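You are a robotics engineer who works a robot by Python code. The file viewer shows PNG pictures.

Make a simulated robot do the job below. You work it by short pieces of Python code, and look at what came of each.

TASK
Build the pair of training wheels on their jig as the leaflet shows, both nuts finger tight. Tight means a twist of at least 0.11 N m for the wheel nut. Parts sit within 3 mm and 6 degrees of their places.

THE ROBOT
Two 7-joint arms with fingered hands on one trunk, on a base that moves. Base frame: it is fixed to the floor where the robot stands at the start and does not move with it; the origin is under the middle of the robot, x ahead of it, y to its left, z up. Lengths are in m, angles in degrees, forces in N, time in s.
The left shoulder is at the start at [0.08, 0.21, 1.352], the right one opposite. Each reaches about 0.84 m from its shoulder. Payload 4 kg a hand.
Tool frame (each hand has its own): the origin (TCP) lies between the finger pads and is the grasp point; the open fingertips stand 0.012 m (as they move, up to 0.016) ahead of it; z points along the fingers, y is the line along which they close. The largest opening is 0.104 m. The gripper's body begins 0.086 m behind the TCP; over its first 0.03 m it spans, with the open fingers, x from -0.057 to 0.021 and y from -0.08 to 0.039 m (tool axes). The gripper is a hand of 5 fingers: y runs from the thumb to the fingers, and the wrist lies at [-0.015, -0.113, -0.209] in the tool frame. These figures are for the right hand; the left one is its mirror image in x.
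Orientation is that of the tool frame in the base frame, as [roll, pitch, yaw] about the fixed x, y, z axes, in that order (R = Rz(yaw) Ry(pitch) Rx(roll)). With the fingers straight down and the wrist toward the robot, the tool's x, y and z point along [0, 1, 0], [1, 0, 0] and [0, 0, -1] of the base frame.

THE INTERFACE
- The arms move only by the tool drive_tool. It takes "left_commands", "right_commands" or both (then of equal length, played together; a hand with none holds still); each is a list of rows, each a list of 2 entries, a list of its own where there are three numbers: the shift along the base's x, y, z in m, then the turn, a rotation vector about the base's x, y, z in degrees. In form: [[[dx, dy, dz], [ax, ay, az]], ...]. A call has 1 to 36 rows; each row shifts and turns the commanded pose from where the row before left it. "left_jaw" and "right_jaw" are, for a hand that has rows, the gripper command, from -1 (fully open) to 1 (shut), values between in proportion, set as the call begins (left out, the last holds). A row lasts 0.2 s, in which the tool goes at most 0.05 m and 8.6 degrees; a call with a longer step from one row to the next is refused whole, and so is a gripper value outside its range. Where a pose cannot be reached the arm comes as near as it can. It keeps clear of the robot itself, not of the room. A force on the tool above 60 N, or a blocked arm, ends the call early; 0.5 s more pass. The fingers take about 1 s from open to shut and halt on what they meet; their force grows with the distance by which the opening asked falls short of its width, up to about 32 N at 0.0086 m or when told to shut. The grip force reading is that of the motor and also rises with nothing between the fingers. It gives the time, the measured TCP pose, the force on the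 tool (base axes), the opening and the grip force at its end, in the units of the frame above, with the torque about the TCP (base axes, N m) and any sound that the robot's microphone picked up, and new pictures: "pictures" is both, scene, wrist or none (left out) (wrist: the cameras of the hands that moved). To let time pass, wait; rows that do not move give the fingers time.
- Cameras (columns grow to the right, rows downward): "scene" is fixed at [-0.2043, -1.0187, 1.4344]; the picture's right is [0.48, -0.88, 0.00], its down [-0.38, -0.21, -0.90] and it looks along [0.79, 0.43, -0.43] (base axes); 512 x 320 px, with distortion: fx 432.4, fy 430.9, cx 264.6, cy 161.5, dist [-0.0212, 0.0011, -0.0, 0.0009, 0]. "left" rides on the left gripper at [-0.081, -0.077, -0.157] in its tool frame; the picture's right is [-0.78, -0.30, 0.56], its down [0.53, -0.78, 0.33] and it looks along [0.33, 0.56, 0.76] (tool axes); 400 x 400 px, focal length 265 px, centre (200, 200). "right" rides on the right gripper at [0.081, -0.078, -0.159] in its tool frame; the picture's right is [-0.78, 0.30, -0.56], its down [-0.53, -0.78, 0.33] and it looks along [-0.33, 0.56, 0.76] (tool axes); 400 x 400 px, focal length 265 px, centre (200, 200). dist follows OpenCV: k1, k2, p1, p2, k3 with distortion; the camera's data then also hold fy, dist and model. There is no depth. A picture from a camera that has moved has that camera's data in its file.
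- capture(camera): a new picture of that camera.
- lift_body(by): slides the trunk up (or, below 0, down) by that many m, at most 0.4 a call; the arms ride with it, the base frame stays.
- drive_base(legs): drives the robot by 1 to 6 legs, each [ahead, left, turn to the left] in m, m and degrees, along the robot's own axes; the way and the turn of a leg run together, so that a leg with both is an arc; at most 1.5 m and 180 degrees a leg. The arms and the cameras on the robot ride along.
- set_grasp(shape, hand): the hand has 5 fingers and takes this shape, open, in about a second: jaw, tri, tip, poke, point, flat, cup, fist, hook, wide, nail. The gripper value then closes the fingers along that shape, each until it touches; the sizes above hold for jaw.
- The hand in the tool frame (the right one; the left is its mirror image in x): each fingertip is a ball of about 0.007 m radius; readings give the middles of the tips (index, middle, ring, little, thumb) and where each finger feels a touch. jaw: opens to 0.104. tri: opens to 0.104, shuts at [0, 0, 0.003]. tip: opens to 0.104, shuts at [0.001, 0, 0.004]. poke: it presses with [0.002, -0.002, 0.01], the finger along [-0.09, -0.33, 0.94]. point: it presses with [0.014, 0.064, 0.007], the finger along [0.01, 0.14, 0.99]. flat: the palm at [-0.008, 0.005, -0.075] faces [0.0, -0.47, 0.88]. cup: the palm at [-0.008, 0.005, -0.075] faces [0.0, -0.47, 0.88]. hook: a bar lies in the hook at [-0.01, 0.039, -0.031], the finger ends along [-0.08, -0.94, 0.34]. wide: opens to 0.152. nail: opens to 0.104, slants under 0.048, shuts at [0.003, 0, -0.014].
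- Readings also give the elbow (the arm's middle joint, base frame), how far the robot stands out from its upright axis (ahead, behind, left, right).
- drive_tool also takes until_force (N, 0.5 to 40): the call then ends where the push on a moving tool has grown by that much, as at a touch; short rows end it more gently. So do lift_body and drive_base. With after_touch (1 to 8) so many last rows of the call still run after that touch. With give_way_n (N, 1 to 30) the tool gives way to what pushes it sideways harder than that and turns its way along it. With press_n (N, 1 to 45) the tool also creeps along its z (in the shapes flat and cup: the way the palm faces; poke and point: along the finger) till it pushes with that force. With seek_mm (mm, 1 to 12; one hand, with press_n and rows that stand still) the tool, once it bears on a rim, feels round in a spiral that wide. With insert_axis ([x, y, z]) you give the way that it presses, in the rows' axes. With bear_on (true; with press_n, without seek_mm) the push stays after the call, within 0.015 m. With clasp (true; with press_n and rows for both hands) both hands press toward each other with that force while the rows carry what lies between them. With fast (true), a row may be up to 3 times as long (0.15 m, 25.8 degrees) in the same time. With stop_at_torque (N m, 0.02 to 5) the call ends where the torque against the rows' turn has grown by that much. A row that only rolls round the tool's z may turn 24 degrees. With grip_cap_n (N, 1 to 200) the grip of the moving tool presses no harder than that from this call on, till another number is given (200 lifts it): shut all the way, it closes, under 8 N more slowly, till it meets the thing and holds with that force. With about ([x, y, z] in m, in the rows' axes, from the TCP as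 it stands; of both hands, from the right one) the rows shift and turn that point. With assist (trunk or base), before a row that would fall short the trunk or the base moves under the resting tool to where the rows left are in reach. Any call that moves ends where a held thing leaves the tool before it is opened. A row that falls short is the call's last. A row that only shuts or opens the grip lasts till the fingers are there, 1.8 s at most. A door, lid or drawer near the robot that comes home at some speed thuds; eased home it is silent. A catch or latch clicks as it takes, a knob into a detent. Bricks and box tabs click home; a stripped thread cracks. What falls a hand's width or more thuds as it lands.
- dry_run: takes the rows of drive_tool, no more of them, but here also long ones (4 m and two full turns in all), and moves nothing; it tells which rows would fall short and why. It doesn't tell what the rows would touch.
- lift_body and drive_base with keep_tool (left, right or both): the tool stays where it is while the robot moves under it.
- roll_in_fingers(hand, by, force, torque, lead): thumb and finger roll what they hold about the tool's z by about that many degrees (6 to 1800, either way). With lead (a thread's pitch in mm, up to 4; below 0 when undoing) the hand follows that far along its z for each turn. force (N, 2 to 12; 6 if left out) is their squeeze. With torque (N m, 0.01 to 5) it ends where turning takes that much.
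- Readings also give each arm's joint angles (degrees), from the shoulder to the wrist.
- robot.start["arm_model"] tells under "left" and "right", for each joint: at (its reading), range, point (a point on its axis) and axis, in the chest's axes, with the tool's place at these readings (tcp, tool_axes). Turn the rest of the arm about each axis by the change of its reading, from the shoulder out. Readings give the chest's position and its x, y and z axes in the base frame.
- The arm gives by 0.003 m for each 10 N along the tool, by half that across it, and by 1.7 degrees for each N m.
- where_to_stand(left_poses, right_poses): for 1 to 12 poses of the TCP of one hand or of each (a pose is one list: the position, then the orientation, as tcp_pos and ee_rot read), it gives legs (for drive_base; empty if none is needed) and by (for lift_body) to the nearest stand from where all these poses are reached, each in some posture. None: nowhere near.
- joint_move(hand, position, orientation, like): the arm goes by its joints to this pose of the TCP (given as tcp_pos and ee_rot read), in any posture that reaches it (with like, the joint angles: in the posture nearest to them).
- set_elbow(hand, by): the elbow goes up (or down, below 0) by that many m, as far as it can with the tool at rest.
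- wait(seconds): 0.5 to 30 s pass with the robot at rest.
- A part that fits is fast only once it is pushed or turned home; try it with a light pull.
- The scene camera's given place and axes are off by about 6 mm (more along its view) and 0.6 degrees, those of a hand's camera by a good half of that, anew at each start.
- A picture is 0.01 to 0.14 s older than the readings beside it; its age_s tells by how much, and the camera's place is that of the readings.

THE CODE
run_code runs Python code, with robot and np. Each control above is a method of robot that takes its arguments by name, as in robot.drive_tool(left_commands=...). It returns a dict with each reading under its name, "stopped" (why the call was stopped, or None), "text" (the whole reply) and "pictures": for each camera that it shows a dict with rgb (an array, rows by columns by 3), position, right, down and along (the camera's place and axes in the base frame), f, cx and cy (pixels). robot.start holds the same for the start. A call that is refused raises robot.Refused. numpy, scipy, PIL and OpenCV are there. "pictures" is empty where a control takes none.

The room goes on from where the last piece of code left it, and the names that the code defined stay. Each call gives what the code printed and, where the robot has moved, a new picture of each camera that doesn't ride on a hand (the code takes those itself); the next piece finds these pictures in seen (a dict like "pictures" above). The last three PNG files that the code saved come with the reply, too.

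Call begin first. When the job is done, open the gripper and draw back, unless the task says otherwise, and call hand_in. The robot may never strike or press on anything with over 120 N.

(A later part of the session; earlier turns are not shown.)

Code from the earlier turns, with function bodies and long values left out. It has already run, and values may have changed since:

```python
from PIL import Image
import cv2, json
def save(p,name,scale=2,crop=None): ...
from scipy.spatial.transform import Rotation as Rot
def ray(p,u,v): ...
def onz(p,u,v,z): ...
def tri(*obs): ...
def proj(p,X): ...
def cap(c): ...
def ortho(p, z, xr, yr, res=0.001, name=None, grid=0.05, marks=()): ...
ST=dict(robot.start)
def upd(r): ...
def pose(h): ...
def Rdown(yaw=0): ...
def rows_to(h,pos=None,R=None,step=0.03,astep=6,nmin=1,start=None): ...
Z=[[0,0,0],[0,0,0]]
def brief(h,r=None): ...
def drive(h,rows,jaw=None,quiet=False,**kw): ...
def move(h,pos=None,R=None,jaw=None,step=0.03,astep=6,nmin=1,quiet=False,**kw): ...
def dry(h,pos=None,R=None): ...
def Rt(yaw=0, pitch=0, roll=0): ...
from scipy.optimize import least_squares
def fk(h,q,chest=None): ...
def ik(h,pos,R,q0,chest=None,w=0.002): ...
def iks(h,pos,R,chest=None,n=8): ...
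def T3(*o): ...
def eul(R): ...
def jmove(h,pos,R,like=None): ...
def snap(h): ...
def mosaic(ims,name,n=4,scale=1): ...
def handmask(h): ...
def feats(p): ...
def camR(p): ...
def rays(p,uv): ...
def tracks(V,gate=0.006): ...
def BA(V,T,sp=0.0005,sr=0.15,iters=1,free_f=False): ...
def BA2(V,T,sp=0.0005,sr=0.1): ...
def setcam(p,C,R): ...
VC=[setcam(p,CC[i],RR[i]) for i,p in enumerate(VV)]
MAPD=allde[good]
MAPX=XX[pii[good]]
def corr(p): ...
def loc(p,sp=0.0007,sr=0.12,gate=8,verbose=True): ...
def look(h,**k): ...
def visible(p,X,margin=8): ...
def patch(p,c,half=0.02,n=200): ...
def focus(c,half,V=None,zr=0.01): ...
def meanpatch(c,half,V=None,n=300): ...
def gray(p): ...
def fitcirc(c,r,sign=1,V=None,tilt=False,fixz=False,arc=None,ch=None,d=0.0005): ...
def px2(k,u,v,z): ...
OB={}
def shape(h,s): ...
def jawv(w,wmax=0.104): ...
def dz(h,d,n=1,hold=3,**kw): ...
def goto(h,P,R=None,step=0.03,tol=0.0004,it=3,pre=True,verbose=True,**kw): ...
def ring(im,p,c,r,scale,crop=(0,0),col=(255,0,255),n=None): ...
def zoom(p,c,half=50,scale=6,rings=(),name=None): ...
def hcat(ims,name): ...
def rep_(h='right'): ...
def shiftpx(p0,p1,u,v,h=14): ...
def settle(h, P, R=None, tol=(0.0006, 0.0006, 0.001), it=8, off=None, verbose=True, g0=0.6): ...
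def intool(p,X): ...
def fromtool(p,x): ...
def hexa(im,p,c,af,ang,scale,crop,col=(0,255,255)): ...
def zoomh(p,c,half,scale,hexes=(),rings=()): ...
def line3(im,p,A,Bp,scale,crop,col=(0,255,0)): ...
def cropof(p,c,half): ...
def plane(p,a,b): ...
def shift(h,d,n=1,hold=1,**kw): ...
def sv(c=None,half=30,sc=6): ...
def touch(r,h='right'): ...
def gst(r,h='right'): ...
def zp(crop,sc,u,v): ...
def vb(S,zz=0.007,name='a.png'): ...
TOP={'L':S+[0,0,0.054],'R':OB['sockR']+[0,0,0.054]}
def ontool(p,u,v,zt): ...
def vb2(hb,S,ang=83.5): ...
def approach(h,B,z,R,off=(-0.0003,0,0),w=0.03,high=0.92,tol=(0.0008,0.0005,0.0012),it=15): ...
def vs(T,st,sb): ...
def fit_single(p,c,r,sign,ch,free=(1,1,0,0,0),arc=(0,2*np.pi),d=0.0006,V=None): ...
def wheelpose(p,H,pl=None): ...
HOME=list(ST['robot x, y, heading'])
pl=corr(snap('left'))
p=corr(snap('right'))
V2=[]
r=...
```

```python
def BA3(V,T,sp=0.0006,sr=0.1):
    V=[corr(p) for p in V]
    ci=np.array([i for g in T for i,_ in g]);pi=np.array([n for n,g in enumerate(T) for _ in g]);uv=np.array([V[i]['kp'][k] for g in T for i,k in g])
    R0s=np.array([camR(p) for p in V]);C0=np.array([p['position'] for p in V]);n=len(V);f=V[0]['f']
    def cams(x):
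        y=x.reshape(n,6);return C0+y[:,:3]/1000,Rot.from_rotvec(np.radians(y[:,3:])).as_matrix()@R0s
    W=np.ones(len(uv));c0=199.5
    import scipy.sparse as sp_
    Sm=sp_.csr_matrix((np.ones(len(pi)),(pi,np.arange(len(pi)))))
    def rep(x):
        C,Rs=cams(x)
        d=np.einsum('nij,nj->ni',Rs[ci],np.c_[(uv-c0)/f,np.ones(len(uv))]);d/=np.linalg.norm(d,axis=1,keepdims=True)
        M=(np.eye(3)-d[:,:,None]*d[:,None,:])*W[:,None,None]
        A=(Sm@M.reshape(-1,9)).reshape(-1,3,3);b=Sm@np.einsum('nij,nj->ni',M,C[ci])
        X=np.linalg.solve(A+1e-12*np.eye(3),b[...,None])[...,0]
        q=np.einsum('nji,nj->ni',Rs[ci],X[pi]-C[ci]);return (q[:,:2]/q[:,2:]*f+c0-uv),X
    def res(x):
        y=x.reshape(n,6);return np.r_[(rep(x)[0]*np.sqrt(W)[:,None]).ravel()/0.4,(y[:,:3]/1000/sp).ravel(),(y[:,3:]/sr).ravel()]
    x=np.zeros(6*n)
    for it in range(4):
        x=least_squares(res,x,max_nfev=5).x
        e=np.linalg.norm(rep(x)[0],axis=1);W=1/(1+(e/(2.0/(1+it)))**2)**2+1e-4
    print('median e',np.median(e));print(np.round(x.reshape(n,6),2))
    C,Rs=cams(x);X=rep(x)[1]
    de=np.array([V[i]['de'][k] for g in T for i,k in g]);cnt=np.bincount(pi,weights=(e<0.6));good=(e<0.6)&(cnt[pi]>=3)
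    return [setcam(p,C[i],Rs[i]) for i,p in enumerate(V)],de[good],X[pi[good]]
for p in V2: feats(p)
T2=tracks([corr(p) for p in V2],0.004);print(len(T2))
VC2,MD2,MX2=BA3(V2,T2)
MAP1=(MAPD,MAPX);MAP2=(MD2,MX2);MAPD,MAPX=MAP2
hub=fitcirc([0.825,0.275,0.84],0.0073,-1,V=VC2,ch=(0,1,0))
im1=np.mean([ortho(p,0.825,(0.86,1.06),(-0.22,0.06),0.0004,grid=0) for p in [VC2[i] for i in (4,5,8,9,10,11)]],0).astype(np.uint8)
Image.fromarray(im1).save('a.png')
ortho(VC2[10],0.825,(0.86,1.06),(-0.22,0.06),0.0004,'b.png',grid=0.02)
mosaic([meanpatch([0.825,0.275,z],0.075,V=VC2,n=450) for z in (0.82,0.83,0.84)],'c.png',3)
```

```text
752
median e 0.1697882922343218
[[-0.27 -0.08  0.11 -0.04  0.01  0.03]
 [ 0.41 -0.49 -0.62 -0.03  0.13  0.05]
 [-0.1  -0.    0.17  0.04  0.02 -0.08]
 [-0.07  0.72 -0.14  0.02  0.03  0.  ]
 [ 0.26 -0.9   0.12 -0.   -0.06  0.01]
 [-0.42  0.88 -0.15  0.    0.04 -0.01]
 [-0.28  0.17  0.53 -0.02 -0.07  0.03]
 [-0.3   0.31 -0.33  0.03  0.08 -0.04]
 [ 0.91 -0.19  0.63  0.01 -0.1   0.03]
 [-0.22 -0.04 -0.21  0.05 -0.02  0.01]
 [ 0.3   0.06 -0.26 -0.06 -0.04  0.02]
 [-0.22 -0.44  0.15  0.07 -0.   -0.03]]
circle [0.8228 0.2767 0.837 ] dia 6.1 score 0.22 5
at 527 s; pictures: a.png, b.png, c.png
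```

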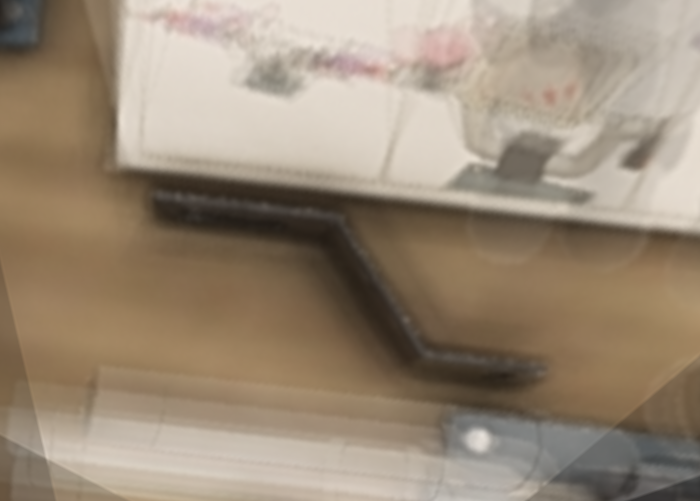

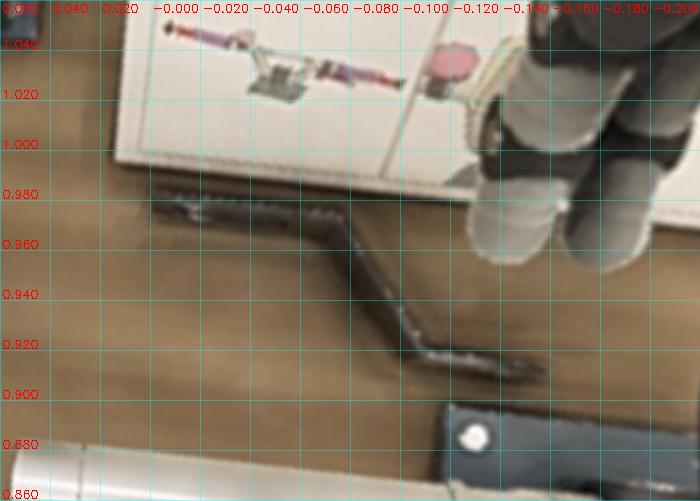

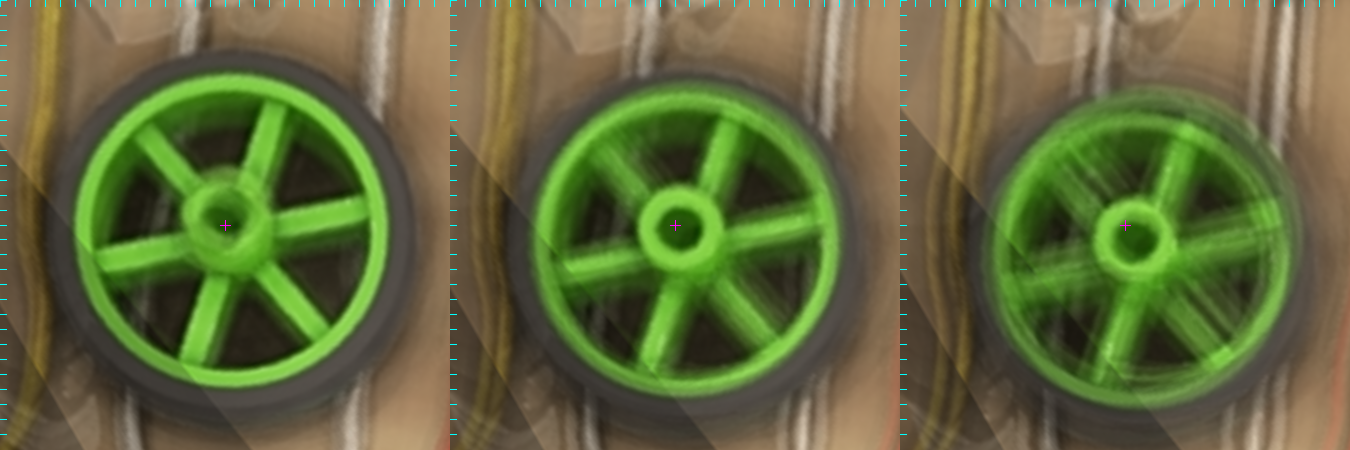

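```python
hub=fitcirc([0.8238,0.2731,0.833],0.0073,-1,V=VC2,ch=(0,1,0))
rim=fitcirc(hub-[0,0,0.012],0.0518,1,V=VC2,ch=(-.5,1,-.5),tilt=True)
print('bar end',tri((VC2[4],315,179),(VC2[5],282,222),(VC2[8],17,167),(VC2[10],45,218),(VC2[3],279,130)))
print('leaflet corner',tri((VC2[4],252,163),(VC2[5],249,165),(VC2[8],112,144),(VC2[10],112,151),(VC2[9],97,120)))
print('leaflet top corner',tri((VC2[4],84,38),(VC2[5],104,21),(VC2[8],277,4),(VC2[9],262,14)))
mosaic([VC2[i] for i in (8,9,10,11)],'a.png',2,2)
```

```text
circle [0.8225 0.2726 0.8327] dia 14.9 score 0.59 5 
circle [0.8226 0.2727 0.8213] dia 104.3 score 0.37 5 ('normal', array([-0.0053,  0.0013,  1.    ]))
bar end (array([0.8743, 0.042 , 0.9222]), [0.0013765352426296203, 0.000746753010444812, 0.0007163177637785038, 0.0011425240623262754, 0.0014770453360065374])
leaflet corner (array([0.9999, 0.0176, 0.8214]), [0.006162611579242275, 0.003063093229849418, 0.00327411919682386, 0.005382409957502706, 0.006517668214220806])
leaflet top corner (array([ 1.1436, -0.0088,  1.0678]), [0.009774505554282609, 0.005299036967954266, 0.0054085243826645915, 0.007959011769426925])
at 527 s; pictures: a.png
```

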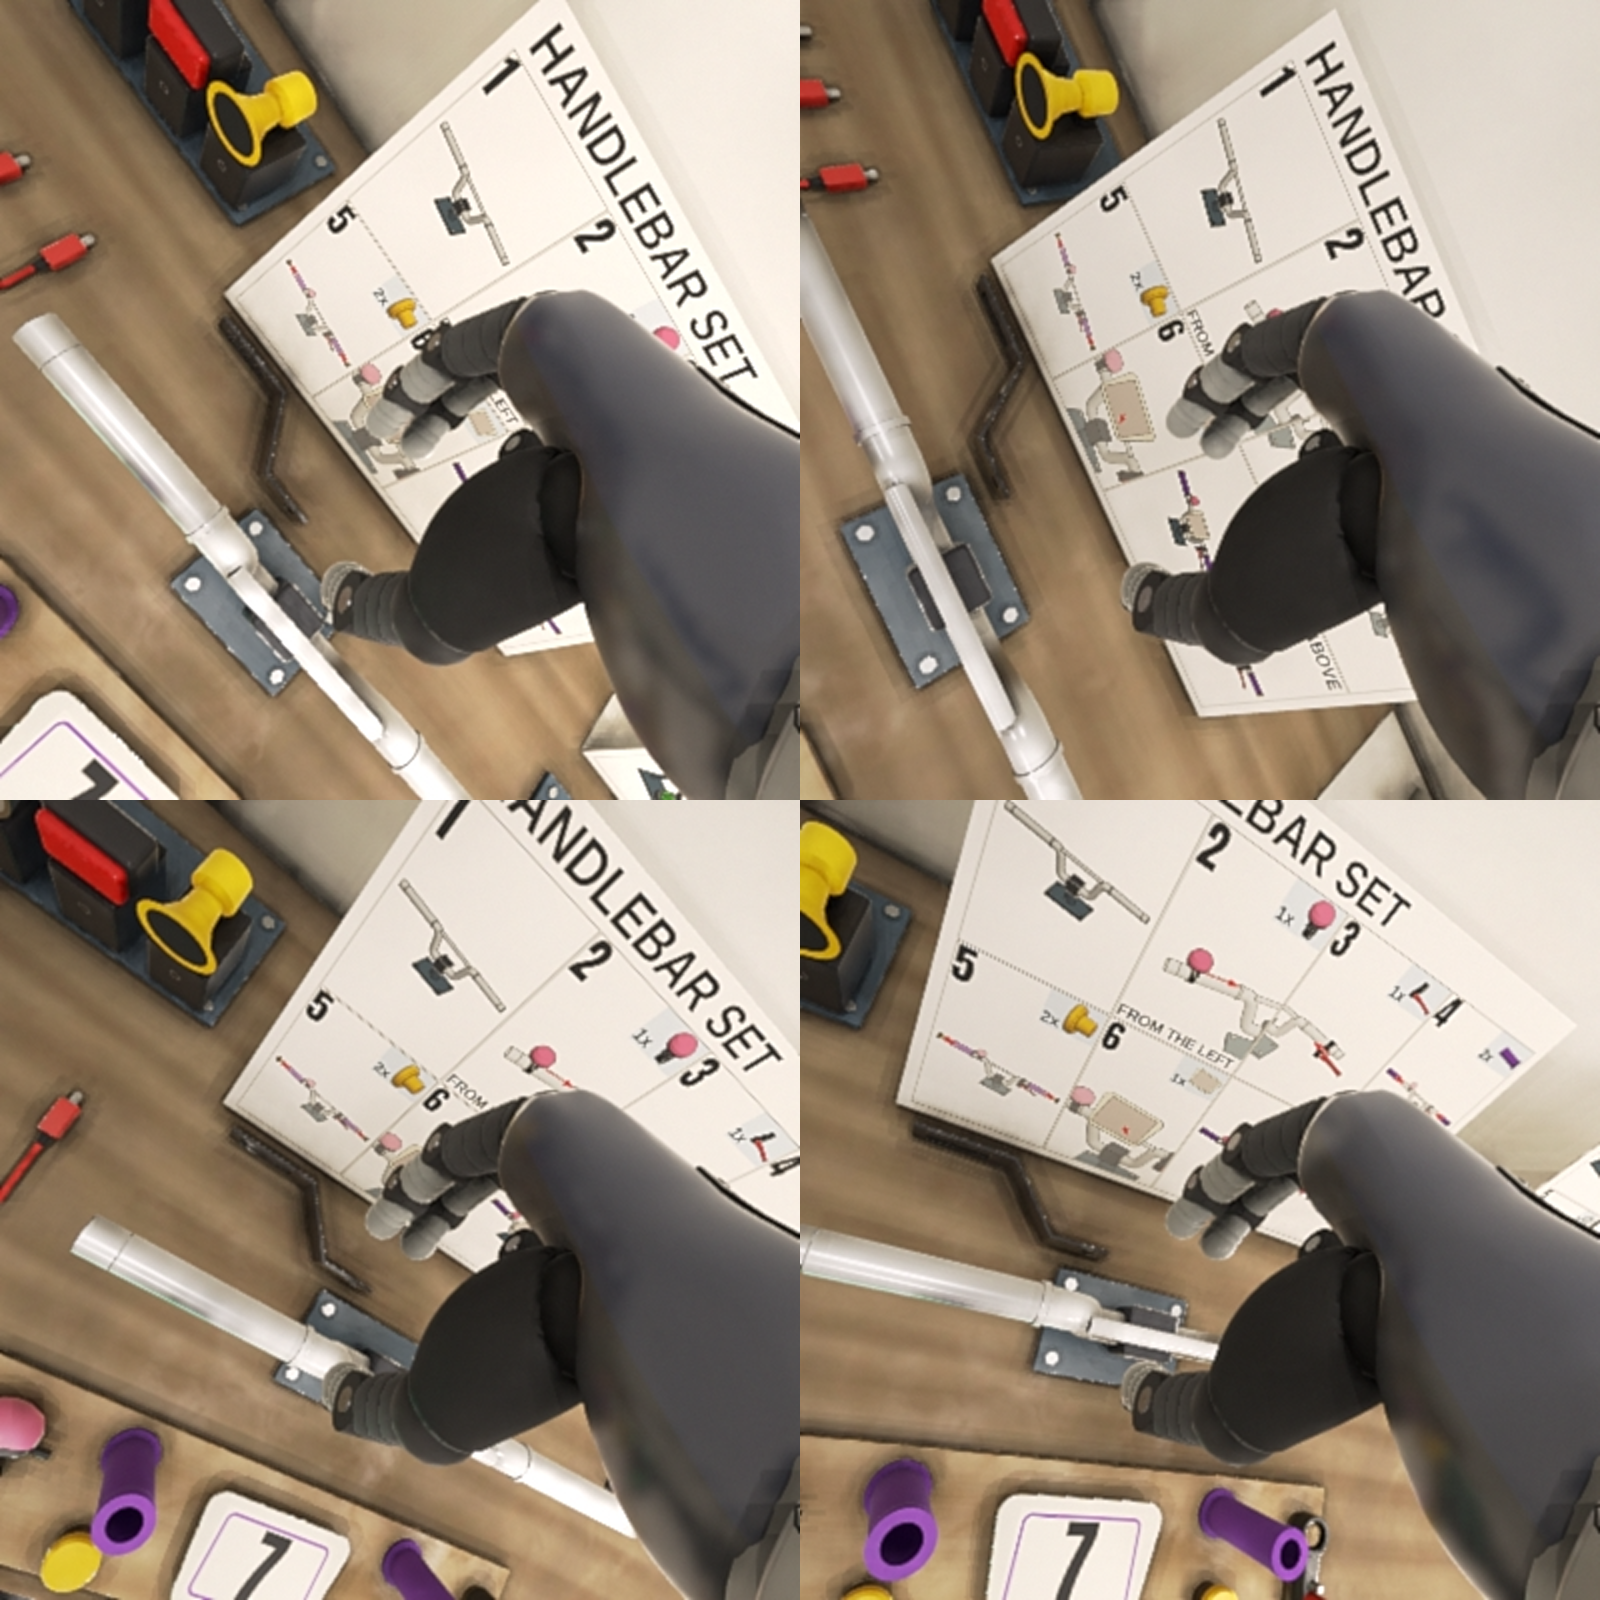

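```python
move('right',[0.76,-0.18,1.10],Rt(0),quiet=True)
shape('left','tri')
HUB=np.array([0.8225,0.2726,0.833])
p0=approach('left',HUB,0.8297,Rt(0),off=(0,0.0005,0),w=0.046,high=0.92,tol=(0.001,0.001,0.0012),it=6)
zoom(p0,HUB,100,4,[(HUB,0.0074),(HUB,0.0135)],name='a.png');print(ST['left_fingertips'])
```

```text
settle left [0.8223 0.2733 0.8303] [-0.1  0.4  0.2] NOLOC [[-1.2, 0.6, -1.5], [-1.4, 0.4, -1.1], [-0.3, -0.6, -0.6]]
[[-0.0087, 0.0299, 0.0041], [0.0088, 0.0301, 0.003], [0.0245, -0.0076, -0.0564], [0.0367, -0.0086, -0.062], [-0.0006, -0.0309, 0.0031]]
at 536 s; pictures: scene, a.png
```

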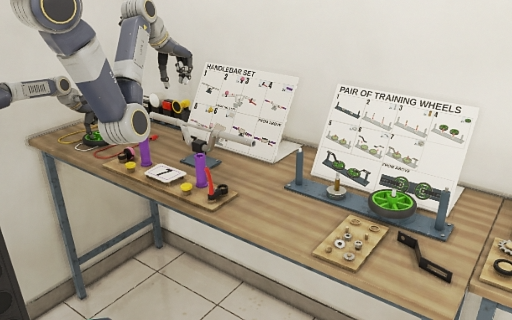

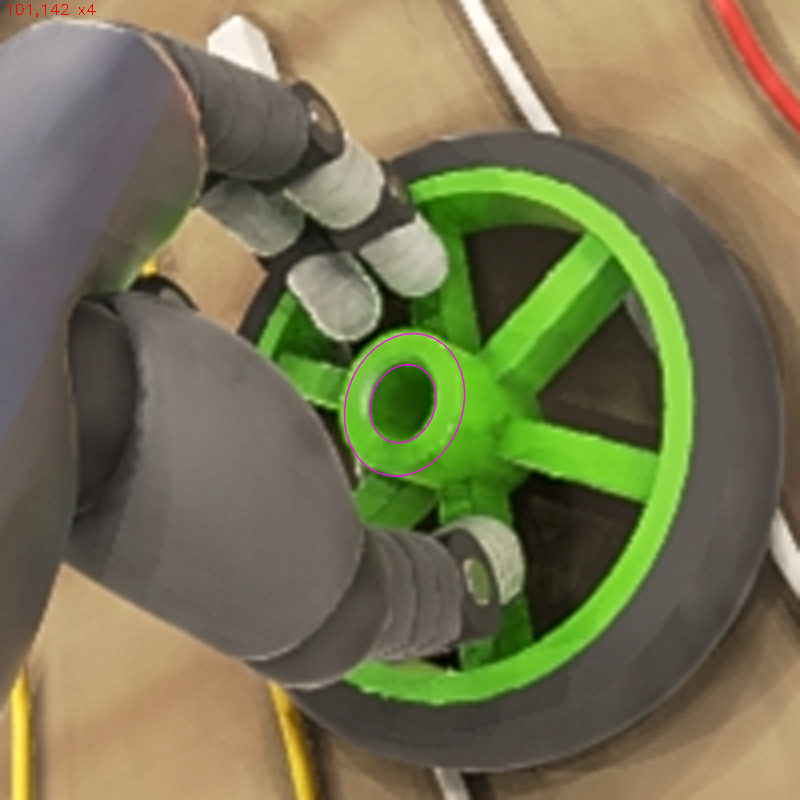

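```python
r=drive('left',[Z]*3,jaw=1,grip_cap_n=7,quiet=True);gst(r,'left')
r=drive('left',[Z]*2,jaw=1,grip_cap_n=16,quiet=True);gst(r,'left')
p1=look('left',verbose=False);ht=intool(p1,HUB);print(ht)
r=drive('left',[[[0,0,0.003],[0,0,0]]]*4+[Z]*3,quiet=True);gst(r,'left')
r=drive('left',[[[0,0,0.01],[0,0,0]]]*5+[Z]*3,quiet=True);gst(r,'left')
p=look('left');H=fromtool(p,ht)
im=zoom(p,(200,200),200,2,[(H,0.0074),(H-[0,0,0.012],0.0518)],name='a.png')
```

```text
t 536.8 open 0.0224 grip 0.1 tips [-0.009, 0.0174, 0.0038] [-0.0003, -0.0202, 0.0028] ['left_touch: [[-0.0063, 0.0113, 0.0045], [0.0072, 0.0143, 0.006], -, -, [0.0013, -0.0226, 0.0119]]'] ['left_mean force: [1.05, 0.09, 5.55]']
  t 537.7 open 0.0186 grip 16.0 tips [-0.0095, 0.0147, 0.0032] [-0.0004, -0.0177, 0.0033] ['left_touch: [[-0.0062, 0.0115, 0.0041], [0.0098, 0.0137, 0.0079], -, -, [0.0005, -0.0136, 0.0055]]'] ['left_mean force: [0.68, -0.3, 5.64]']
[ 0.0017 -0.0002 -0.0033]
  t 539.3 open 0.0175 grip 16.4 tips [-0.0095, 0.0147, 0.0032] [-0.0004, -0.0177, 0.0033] ['left_touch: [[-0.0071, 0.0106, 0.0036], [0.0097, 0.0139, 0.0068], -, -, [0.0013, -0.0123, 0.0044]]'] ['left_mean force: [0.44, -0.09, -1.15]']
  t 541.0 open 0.0176 grip 16.1 tips [-0.0095, 0.0147, 0.0032] [-0.0004, -0.0177, 0.0033] ['left_touch: [[-0.0069, 0.0107, 0.0045], [0.0087, 0.0134, 0.0072], -, -, [0.0002, -0.013, 0.004]]'] ['left_mean force: [-0.31, -0.12, -0.92]']
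loc left: 4/7 inl, shift mm [-0.01 -0.42  0.13] rot [-0.08 -0.03  0.01]
at 541 s; pictures: scene, a.png
```

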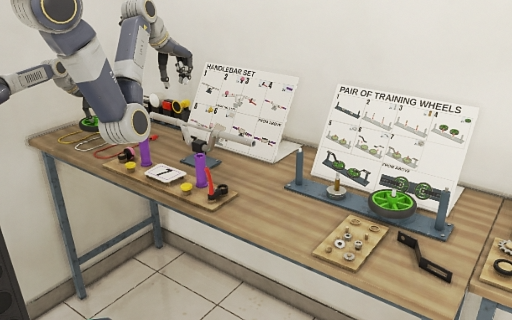

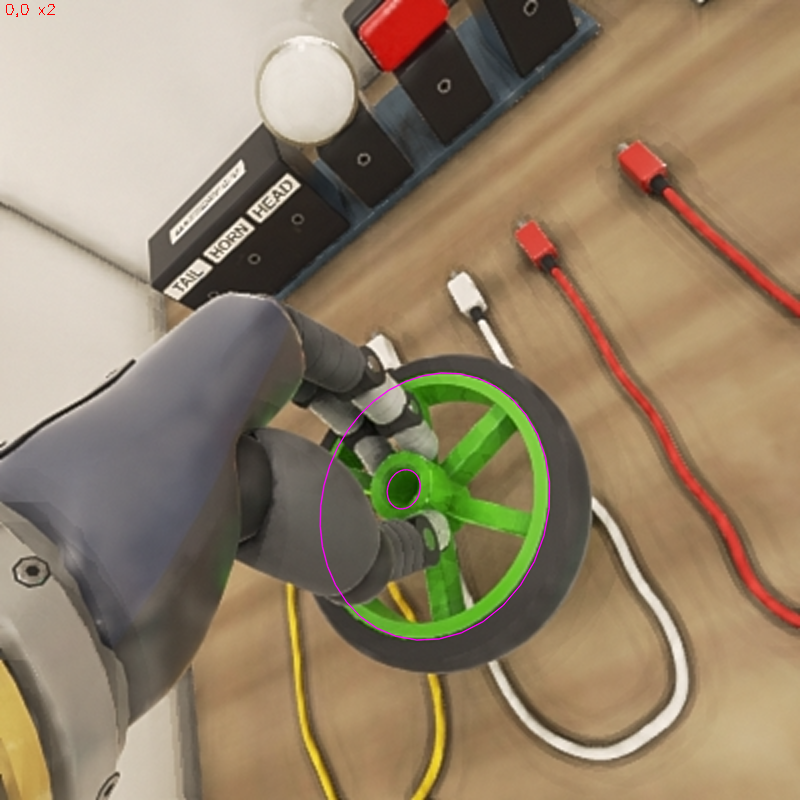

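```python
r=move('left',[0.80,0.26,1.0],None,quiet=True);r=move('left',[0.74,0.19,1.10],None,quiet=True);gst(r,'left')
move('right',[0.72,-0.22,1.11],Rt(0),quiet=True)
r=upd(robot.drive_base(legs=[[0,-0.68,0]]));print(r['stopped'],ST['robot x, y, heading']);gst(r,'left');brief('right');brief('left')
r=upd(robot.lift_body(by=-0.06))
MAPD,MAPX=MAP1
p=look('right',sp=0.005,sr=0.6,gate=14);pl=look('left',sp=0.005,sr=0.6,gate=14)
save(np.hstack([pl['rgb'],p['rgb']]),'a.png',2)
```

```text
t 543.7 open 0.0169 grip 15.7 tips [-0.0081, 0.0137, 0.0043] [0.0016, -0.0188, 0.0031] ['left_touch: [[-0.0063, 0.0102, 0.0038], [0.0085, 0.0135, 0.007], -, -, [0.0013, -0.0125, 0.0037]]'] []
None [0.2303, -0.6947, -5.6]
  t 548.3 open 0.0182 grip 15.9 tips [-0.0081, 0.0137, 0.0043] [0.0016, -0.0188, 0.0031] ['left_touch: [[-0.0075, 0.0094, 0.0032], [0.0086, 0.0142, 0.0073], -, -, [0.0015, -0.0127, 0.0026]]'] []
right t=548.3 pos [ 0.6576 -0.9003  1.1088] rot [179.9, 0.1, 83.7] F [0.1, 1.0, -0.4] M [0.0, 0.01, -0.02] open 0.0456 grip 0.0
left t=548.3 pos [ 0.6733 -0.4887  1.1003] rot [-179.9, -0.3, 83.1] F [0.1, -0.6, -0.7] M [0.02, 0.01, -0.02] open 0.0182 grip 15.9
loc right: 178/215 inl, shift mm [1.02 1.01 1.32] rot [ 0.06  0.14 -0.02]
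loc left: 116/146 inl, shift mm [ 1.34 -1.3   0.35] rot [ 0.11  0.12 -0.04]
at 550 s; pictures: scene, a.png
```

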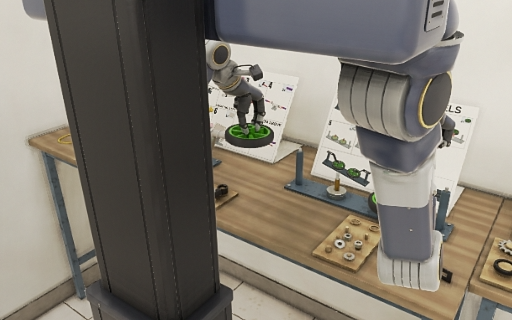

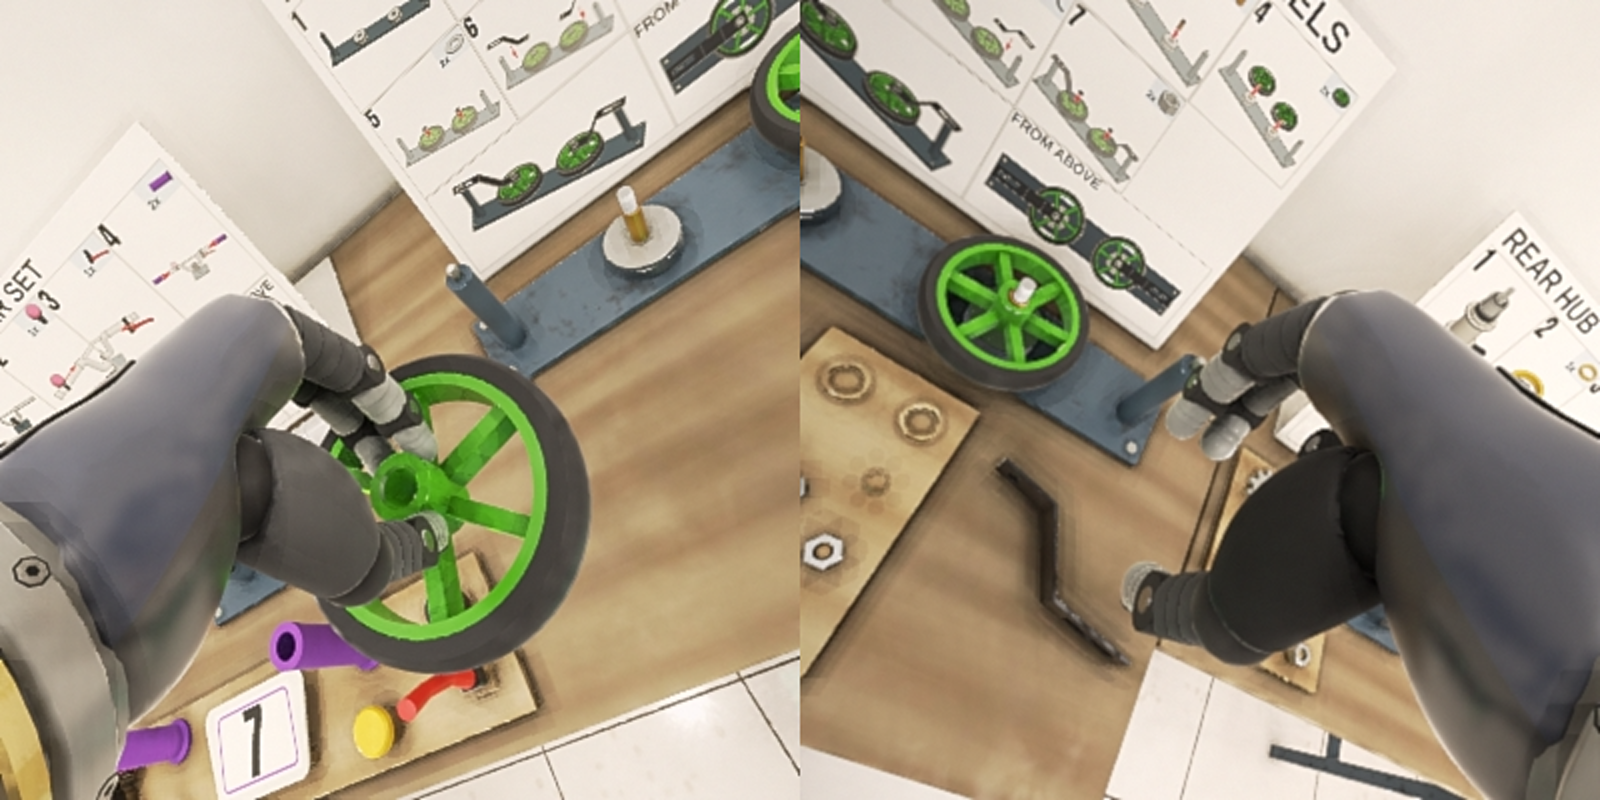

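```python
T=TOP['L'];Rw=Rt(-18.8)
move('left',[0.74,-0.64,1.0],Rw,quiet=True)
r=move('left',T+[0,0,0.035+0.034]-Rw.apply(ht),Rw,quiet=True)
r=move('left',T+[0,0,0.012+0.034]-Rw.apply(ht),Rw,step=0.01,quiet=True);gst(r,'left')
move('right',[0.68,-0.90,0.99],Rt(35,5),quiet=True)
p=look('left');pl=look('right');H=fromtool(p,ht)
top,n,Rr=wheelpose(p,H,pl);print(intool(p,top),intool(p,top-0.034*n),top-0.034*n-T)
hcat([zoom(q,top,80,4,[(top,0.0074),(top-0.012*n,0.0516,(255,0,255),Rr),(T,0.005,(0,255,255))]) for q in (p,pl)],'a.png')
```

```text
t 553.6 open 0.0182 grip 15.7 tips [-0.0078, 0.0137, 0.0033] [0.0016, -0.0188, 0.0031] ['left_touch: [[-0.0059, 0.0107, 0.0026], [0.0082, 0.0127, 0.0059], -, -, [0.0014, -0.013, 0.0034]]'] []
loc left: 211/246 inl, shift mm [ 0.08 -0.26  0.07] rot [-0.06 -0.    0.  ]
loc right: 196/222 inl, shift mm [ 0.97  0.01 -0.05] rot [-0.11  0.08 -0.1 ]
rim [ 0.8444 -0.6673  0.9174] tilt [ 1.7665 -0.0979  0.    ] 0.34 hubtop [ 0.8444 -0.6677  0.9295] bore fit [ 0.8441 -0.6681  0.9295] 0.47
[ 0.002   0.0002 -0.0046] [ 0.0031 -0.0002  0.0293] [-0.0004 -0.0008  0.015 ]
at 555 s; pictures: scene, a.png
```

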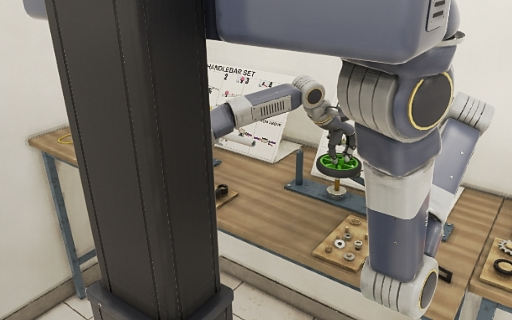

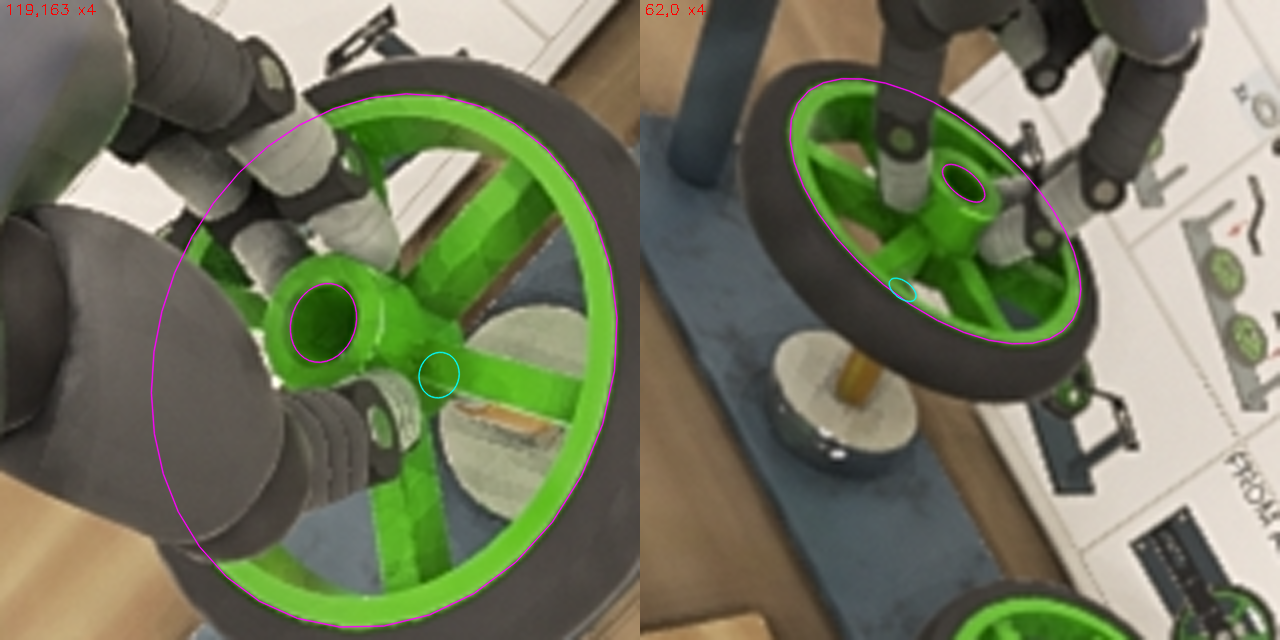

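```python
wb=intool(p,top-0.034*n);ht=intool(p,top)
Rw2=Rr.inv()*p['tcpc'][1]
p=settle('left',T+[0,0,0.005],Rw2,off=wb,tol=(0.0007,0.0007,0.0015),it=6)
r=drive('left',[[[0,0,-0.002],[0,0,0]]]*10+[[[0,0,-0.001],[0,0,0]]]*10,until_force=3);gst(r,'left')
p=look('left');print(fromtool(p,wb)-T)
```

```text
settle left [ 0.8432 -0.6673  0.9141] [0.1 0.1 0.5] loc [[0.4, 0.9, -10.0], [0.3, -1.5, -1.1], [0.5, -0.3, 0.8]]
left t=560.6 pos [ 0.8435 -0.6682  0.8923] rot [179.1, 2.0, 64.0] F [0.3, 0.0, -0.3] M [-0.01, 0.02, -0.03] open 0.0186 grip 16.4 STOP: stopped in row 18 (left hand): the force on the tool changed by as much as was asked; the commanded pose now lies on the row's line, as far along as the tool got
   > left_touch: [[-0.0063, 0.01, 0.003], [0.0078, 0.0126, 0.0062], -, -, [0.0012, -0.0131, 0.0028]]
   > left joints allow a turn about the tool's z of: [80.0, -110.0]
   > stopped in row 18 (left hand): the force on the tool changed by as much as was asked; the commanded pose now lies on the row's line, as far along as the tool got
  t 560.6 open 0.0186 grip 16.4 tips [-0.0078, 0.0137, 0.0033] [0.0016, -0.0188, 0.0031] ['left_touch: [[-0.0063, 0.01, 0.003], [0.0078, 0.0126, 0.0062], -, -, [0.0012, -0.0131, 0.0028]]'] []
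loc left: 161/209 inl, shift mm [-0.09 -0.14 -0.27] rot [0.04 0.03 0.03]
[-0.0004 -0.0005 -0.0179]
at 561 s; pictures: scene
```

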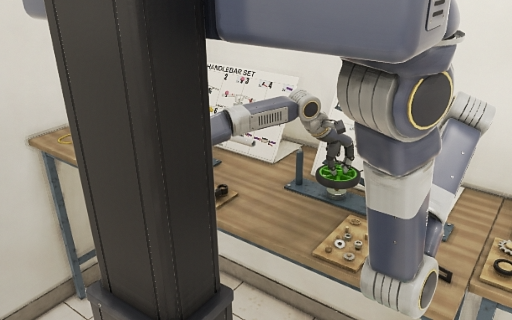

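```python
r=drive('left',[Z]*5,press_n=3,seek_mm=2.5);gst(r,'left')
p=look('left');pl=look('right');print(fromtool(p,wb)-T);top=fromtool(p,ht)
S=OB['sockL']
def spokes(q,S):
    im=patch(q,S+[0,0,0.016],0.07,640);a=np.radians(-6.5);cv2.line(im,(int(320-310*np.cos(a)),int(320+310*np.sin(a))),(int(320+310*np.cos(a)),int(320-310*np.sin(a))),(255,0,255),1);return im
hcat([zoom(p,top,80,4,[(top,0.0074),(top-[0,0,0.012],0.0516),(T,0.005,(0,255,255))]),spokes(p,S)],'a.png')
```

```text
left t=571.4 pos [ 0.8454 -0.6701  0.8554] rot [179.9, 1.8, 63.9] F [0.9, -0.5, 0.4] M [-0.02, -0.01, 0.0] open 0.0188 grip 15.8 STOP: stopped in row 5 (left hand): it sank and bears again, or is held from two sides; the commanded pose is now the measured one
   > left_mean force: [-0.04, 0.09, -0.06]
   > left_touch: [[-0.0059, 0.0099, 0.0034], [0.0079, 0.0128, 0.0048], -, -, [0.0004, -0.0132, 0.0029]]
   > right_mean force: [0.01, -0.08, -0.05]
   > left joints allow a turn about the tool's z of: [70.0, -100.0]
   > the left tool went since the first touch: [0.0008, -0.0011, -0.0353]
   > stopped in row 5 (left hand): it sank and bears again, or is held from two sides; the commanded pose is now the measured one
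  t 571.4 open 0.0188 grip 15.8 tips [-0.0078, 0.0137, 0.0033] [0.0016, -0.0188, 0.0031] ['left_touch: [[-0.0059, 0.0099, 0.0034], [0.0079, 0.0128, 0.0048], -, -, [0.0004, -0.0132, 0.0029]]'] ['left_mean force: [-0.04, 0.09, -0.06]']
loc left: 109/147 inl, shift mm [-0.54 -0.42  0.62] rot [-0.01 -0.07 -0.04]
loc right: 193/216 inl, shift mm [ 0.85 -0.3   0.07] rot [-0.02 -0.01 -0.01]
[ 0.0011 -0.0028 -0.0537]
at 571 s; pictures: scene, a.png
```

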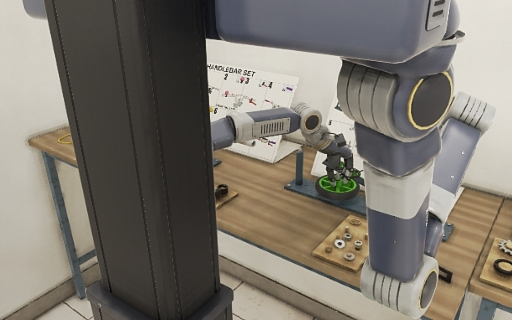

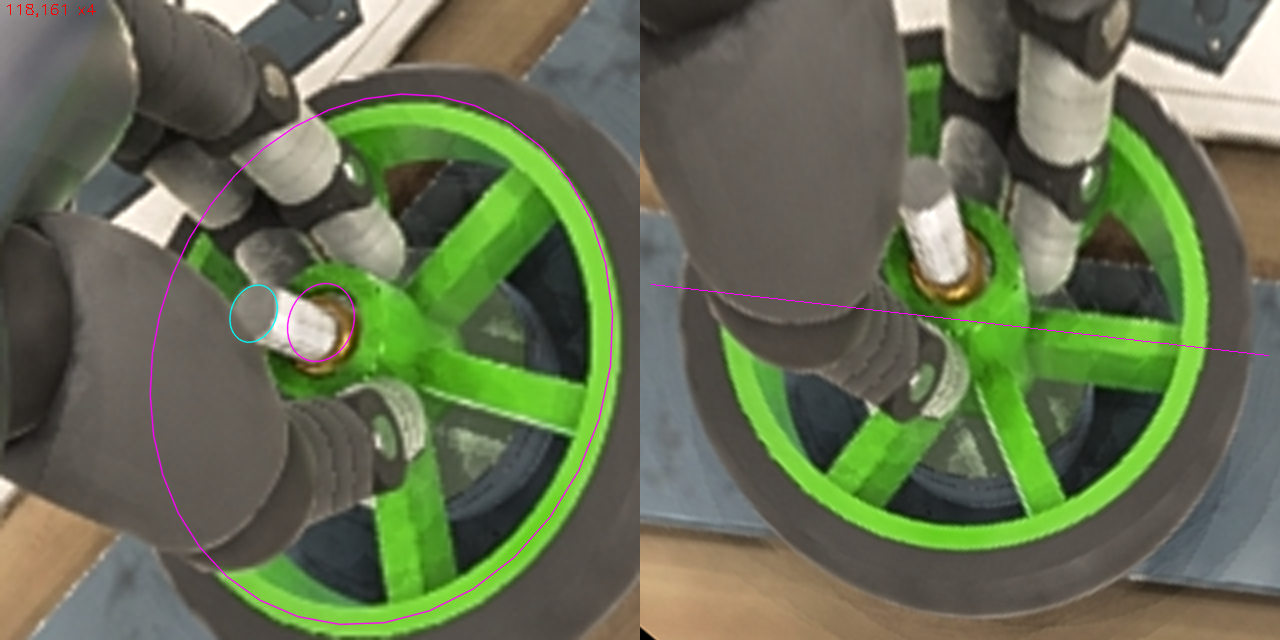

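```python
r=drive('left',[[[-0.0003,0.0012,0.0005],[0,0,0]],Z],quiet=True)
r=drive('left',[Z]*2,jaw=jawv(0.046),quiet=True)
shift('left',[0,0,0.08],5,0,quiet=True)
move('left',[0.76,-0.62,0.96],Rt(-15),quiet=True);V=[look('left')]
move('left',[0.58,-0.66,0.92],Rt(-30),quiet=True);V.append(look('left'))
move('left',[0.60,-0.52,0.96],Rt(-45,10),quiet=True);V.append(look('left'))
move('right',[0.60,-0.84,0.93],Rt(0),quiet=True)
shape('right','nail');drive('right',[Z],jaw=jawv(0.036),quiet=True)
for P,y,pi in [([0.60,-0.82,0.88],0,0),([0.58,-0.80,0.87],25,0),([0.60,-0.80,0.87],-25,0),([0.56,-0.79,0.87],0,10)]:
    move('right',P,Rt(y,pi),quiet=True);V.append(look('right'))
VW=V
mosaic([zoom(q,[0.62,-0.775,0.815],50,4) for q in V[1:]],'a.png',3)
```

```text
loc left: 298/341 inl, shift mm [-0.65  0.1   0.15] rot [-0.11  0.09  0.05]
loc left: 183/206 inl, shift mm [-1.9   0.15  0.54] rot [ 0.03 -0.03 -0.08]
loc left: 170/188 inl, shift mm [ 0.65  0.23 -0.21] rot [-0.07 -0.06  0.04]
loc right: 86/93 inl, shift mm [ 0.47 -0.6  -0.46] rot [-0.    0.04  0.03]
loc right: 168/203 inl, shift mm [0.35 0.17 0.49] rot [ 0.18 -0.07 -0.19]
loc right: 26/41 inl, shift mm [0.6  0.88 0.2 ] rot [-0.08 -0.1   0.58]
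loc right: 102/119 inl, shift mm [ 0.26 -0.02  0.35] rot [ 0.04 -0.08  0.05]
at 592 s; pictures: scene, a.png
```

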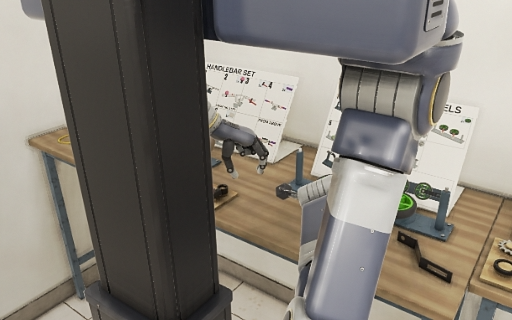

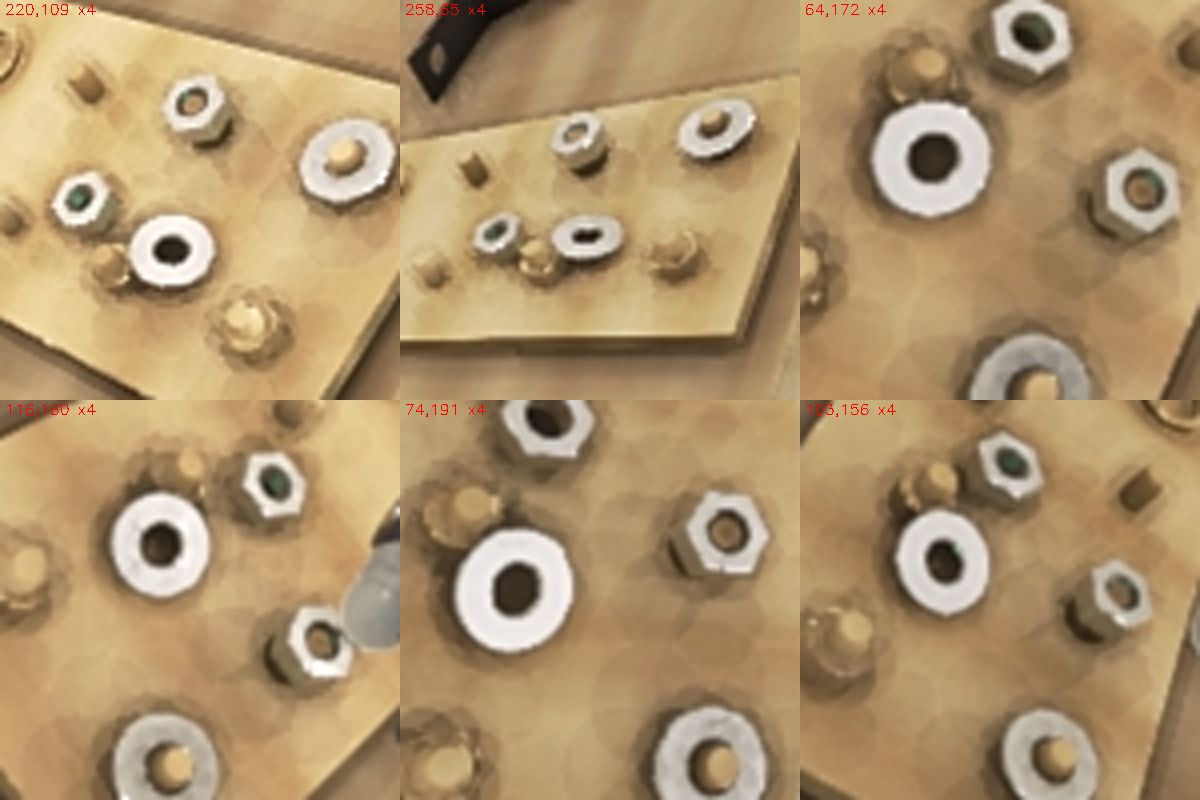

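```python
VA=VW[1:]+VC
OB['washR']=fitcirc(OB['washR'],0.012,V=VA,tilt=True,ch=(-0.5,0,1.5))
OB['washL']=fitcirc(OB['washL'],0.012,V=VA,tilt=True,ch=(-0.5,0,1.5))
fitcirc(OB['washL'],0.0053,-1,V=VA,tilt=True,ch=(-0.5,0,1.5))
OB['nutL']=fitcirc(OB['nutL'],0.005,-1,V=VA);OB['nutR']=fitcirc(OB['nutR'],0.005,-1,V=VA)
print(focus(np.array([0.588,-0.742,0.82]),0.006,V=VA)[:2],focus(np.array([0.64,-0.748,0.82]),0.006,V=VA)[:2])
im=ortho(VW[3],0.816,(0.56,0.68),(-0.83,-0.71),0.00015,'a.png',0.01)
print(ST['right_fingertips'],ST['right_opening'])
```

```text
circle [ 0.5837 -0.7948  0.819 ] dia 24.0 score 0.77 13 ('normal', array([-0.0222,  0.0418,  0.9989]))
circle [ 0.6224 -0.7585  0.8154] dia 24.0 score 0.83 19 ('normal', array([-0.2638, -0.1675,  0.9499]))
circle [ 0.6223 -0.7585  0.8154] dia 10.1 score 0.86 19 ('normal', array([-0.2756, -0.1775,  0.9447]))
circle [ 0.6583 -0.7657  0.8185] dia 9.7 score 0.81 22 
circle [ 0.6314 -0.8001  0.8264] dia 10.0 score 0.79 22 
(np.float64(0.8245), np.float64(0.664782586738483)) (np.float64(0.8245), np.float64(0.6595071165469502))
[[0.0023, 0.0254, -0.0142], [-0.0097, -0.0032, -0.0469], [-0.0251, -0.0076, -0.0562], [-0.0364, -0.0083, -0.0622], [0.0, -0.0265, -0.0146]] 0.0357
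at 592 s; pictures: a.png
```

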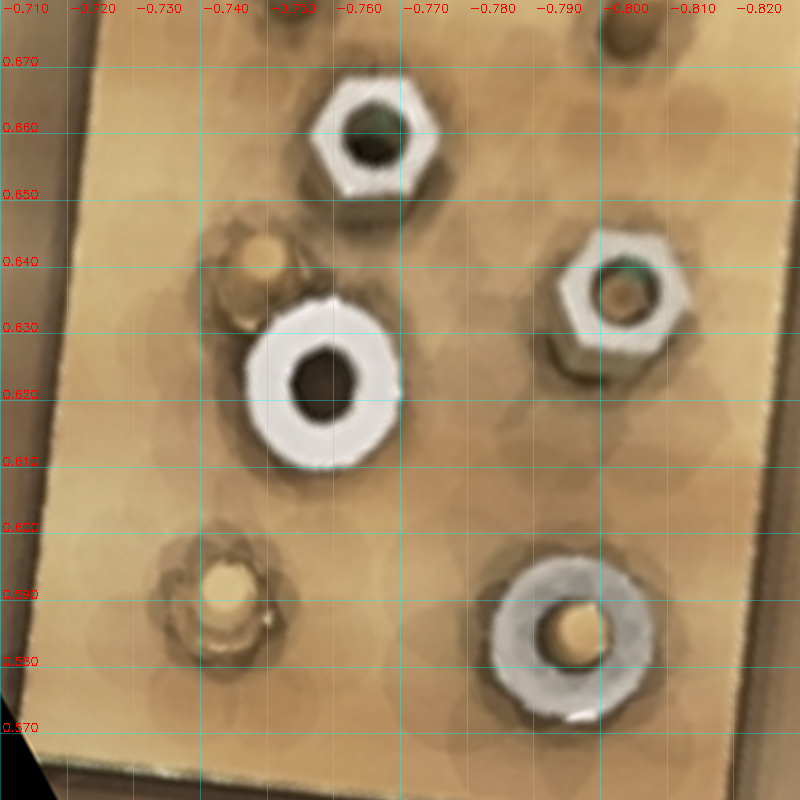

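```python
B=OB['washR'];Rg=Rt(-35)
dry('right',[B[0],B[1],0.806],Rg)
move('left',[0.60,-0.56,0.93],Rt(-50,10),quiet=True)
p0=approach('right',B,0.8075,Rg,off=(0.0012,-0.0005,0),w=0.035,high=0.87,tol=(0.0007,0.0007,0.0012),it=10)
pl=look('left');print(ST['right_fingertips'],ST['right_joint angles'])
hcat([zoom(p0,B,50,6,[(B,0.012)]),zoom(pl,B,50,6,[(B,0.012)])],'a.png')
```

```text
every row is in reach
right fingertips at the last pose, as now bent (base frame): [[0.605, -0.81, 0.821], [0.576, -0.799, 0.854], [0.563, -0.809, 0.862], [0.555, -0.816, 0.869], [0.566, -0.777, 0.822]]
settle right [ 0.5826 -0.7967  0.807 ] [-0.  -0.  -0.1] NOLOC [[-0.7, -1.5, -0.8], [1.1, 0.7, 0.7], [0.8, 0.1, -1.4], [0.6, -1.3, -0.2], [0.7, 0.6, 0.5]]
loc left: 142/155 inl, shift mm [ 0.54 -0.12  0.16] rot [-0.08 -0.03  0.  ]
[[0.0023, 0.0254, -0.0142], [-0.0097, -0.0032, -0.0469], [-0.0251, -0.0076, -0.0562], [-0.0364, -0.0083, -0.0622], [0.0, -0.0265, -0.0146]] [21.5, -8.2, -61.5, 93.5, -43.4, -81.3, 78.8]
at 600 s; pictures: scene, a.png
```

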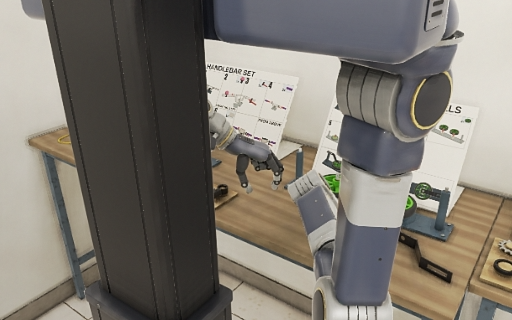

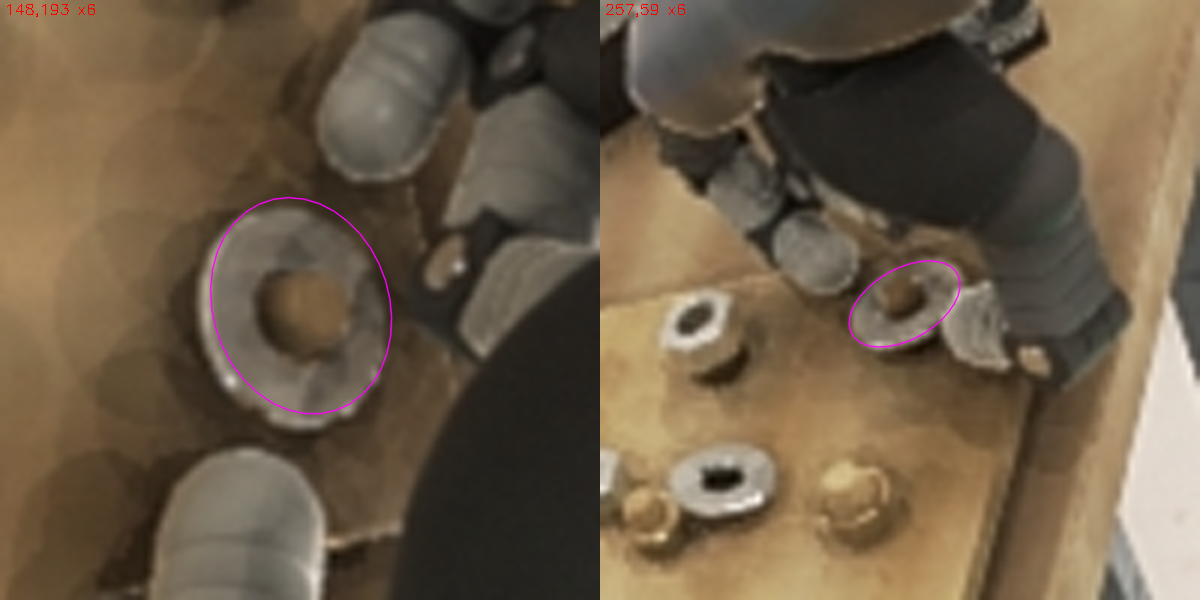

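```python
r=drive('right',[[[0,0,-0.001],[0,0,0]]]*12,until_force=2);gst(r)
p=look('right');pl=look('left')
Cw,_,s=fit_single(p,B,0.012,1,(-0.5,0,1.5));print(Cw,s,intool(p,Cw))
hcat([zoom(p,B,50,6,[(Cw,0.012)]),zoom(pl,B,50,6,[(B,0.012)])],'a.png')
```

```text
right t=601.6 pos [ 0.5829 -0.7966  0.8026] rot [179.9, 0.0, 48.5] F [0.4, -0.7, 1.4] M [-0.01, 0.02, -0.04] open 0.0355 grip 0.1 STOP: stopped in row 8 (right hand): the force on the tool changed by as much as was asked; the commanded pose now lies on the row's line, as far along as the tool got
   > right_touch: [[0.0054, 0.0212, -0.006], -, -, -, -]
   > right joints allow a turn about the tool's z of: [50.0, -280.0]
   > stopped in row 8 (right hand): the force on the tool changed by as much as was asked; the commanded pose now lies on the row's line, as far along as the tool got
  t 601.6 open 0.0355 grip 0.1 tips [0.0023, 0.0254, -0.0142] [0.0, -0.0265, -0.0146] ['right_touch: [[0.0054, 0.0212, -0.006], -, -, -, -]'] []
loc: few matches 4
loc left: 150/163 inl, shift mm [ 0.51 -0.05  0.16] rot [-0.05 -0.05  0.  ]
[ 0.5829 -0.7931  0.819 ] 0.5011566877365112 [ 0.0026 -0.0023 -0.0164]
at 602 s; pictures: scene, a.png
```

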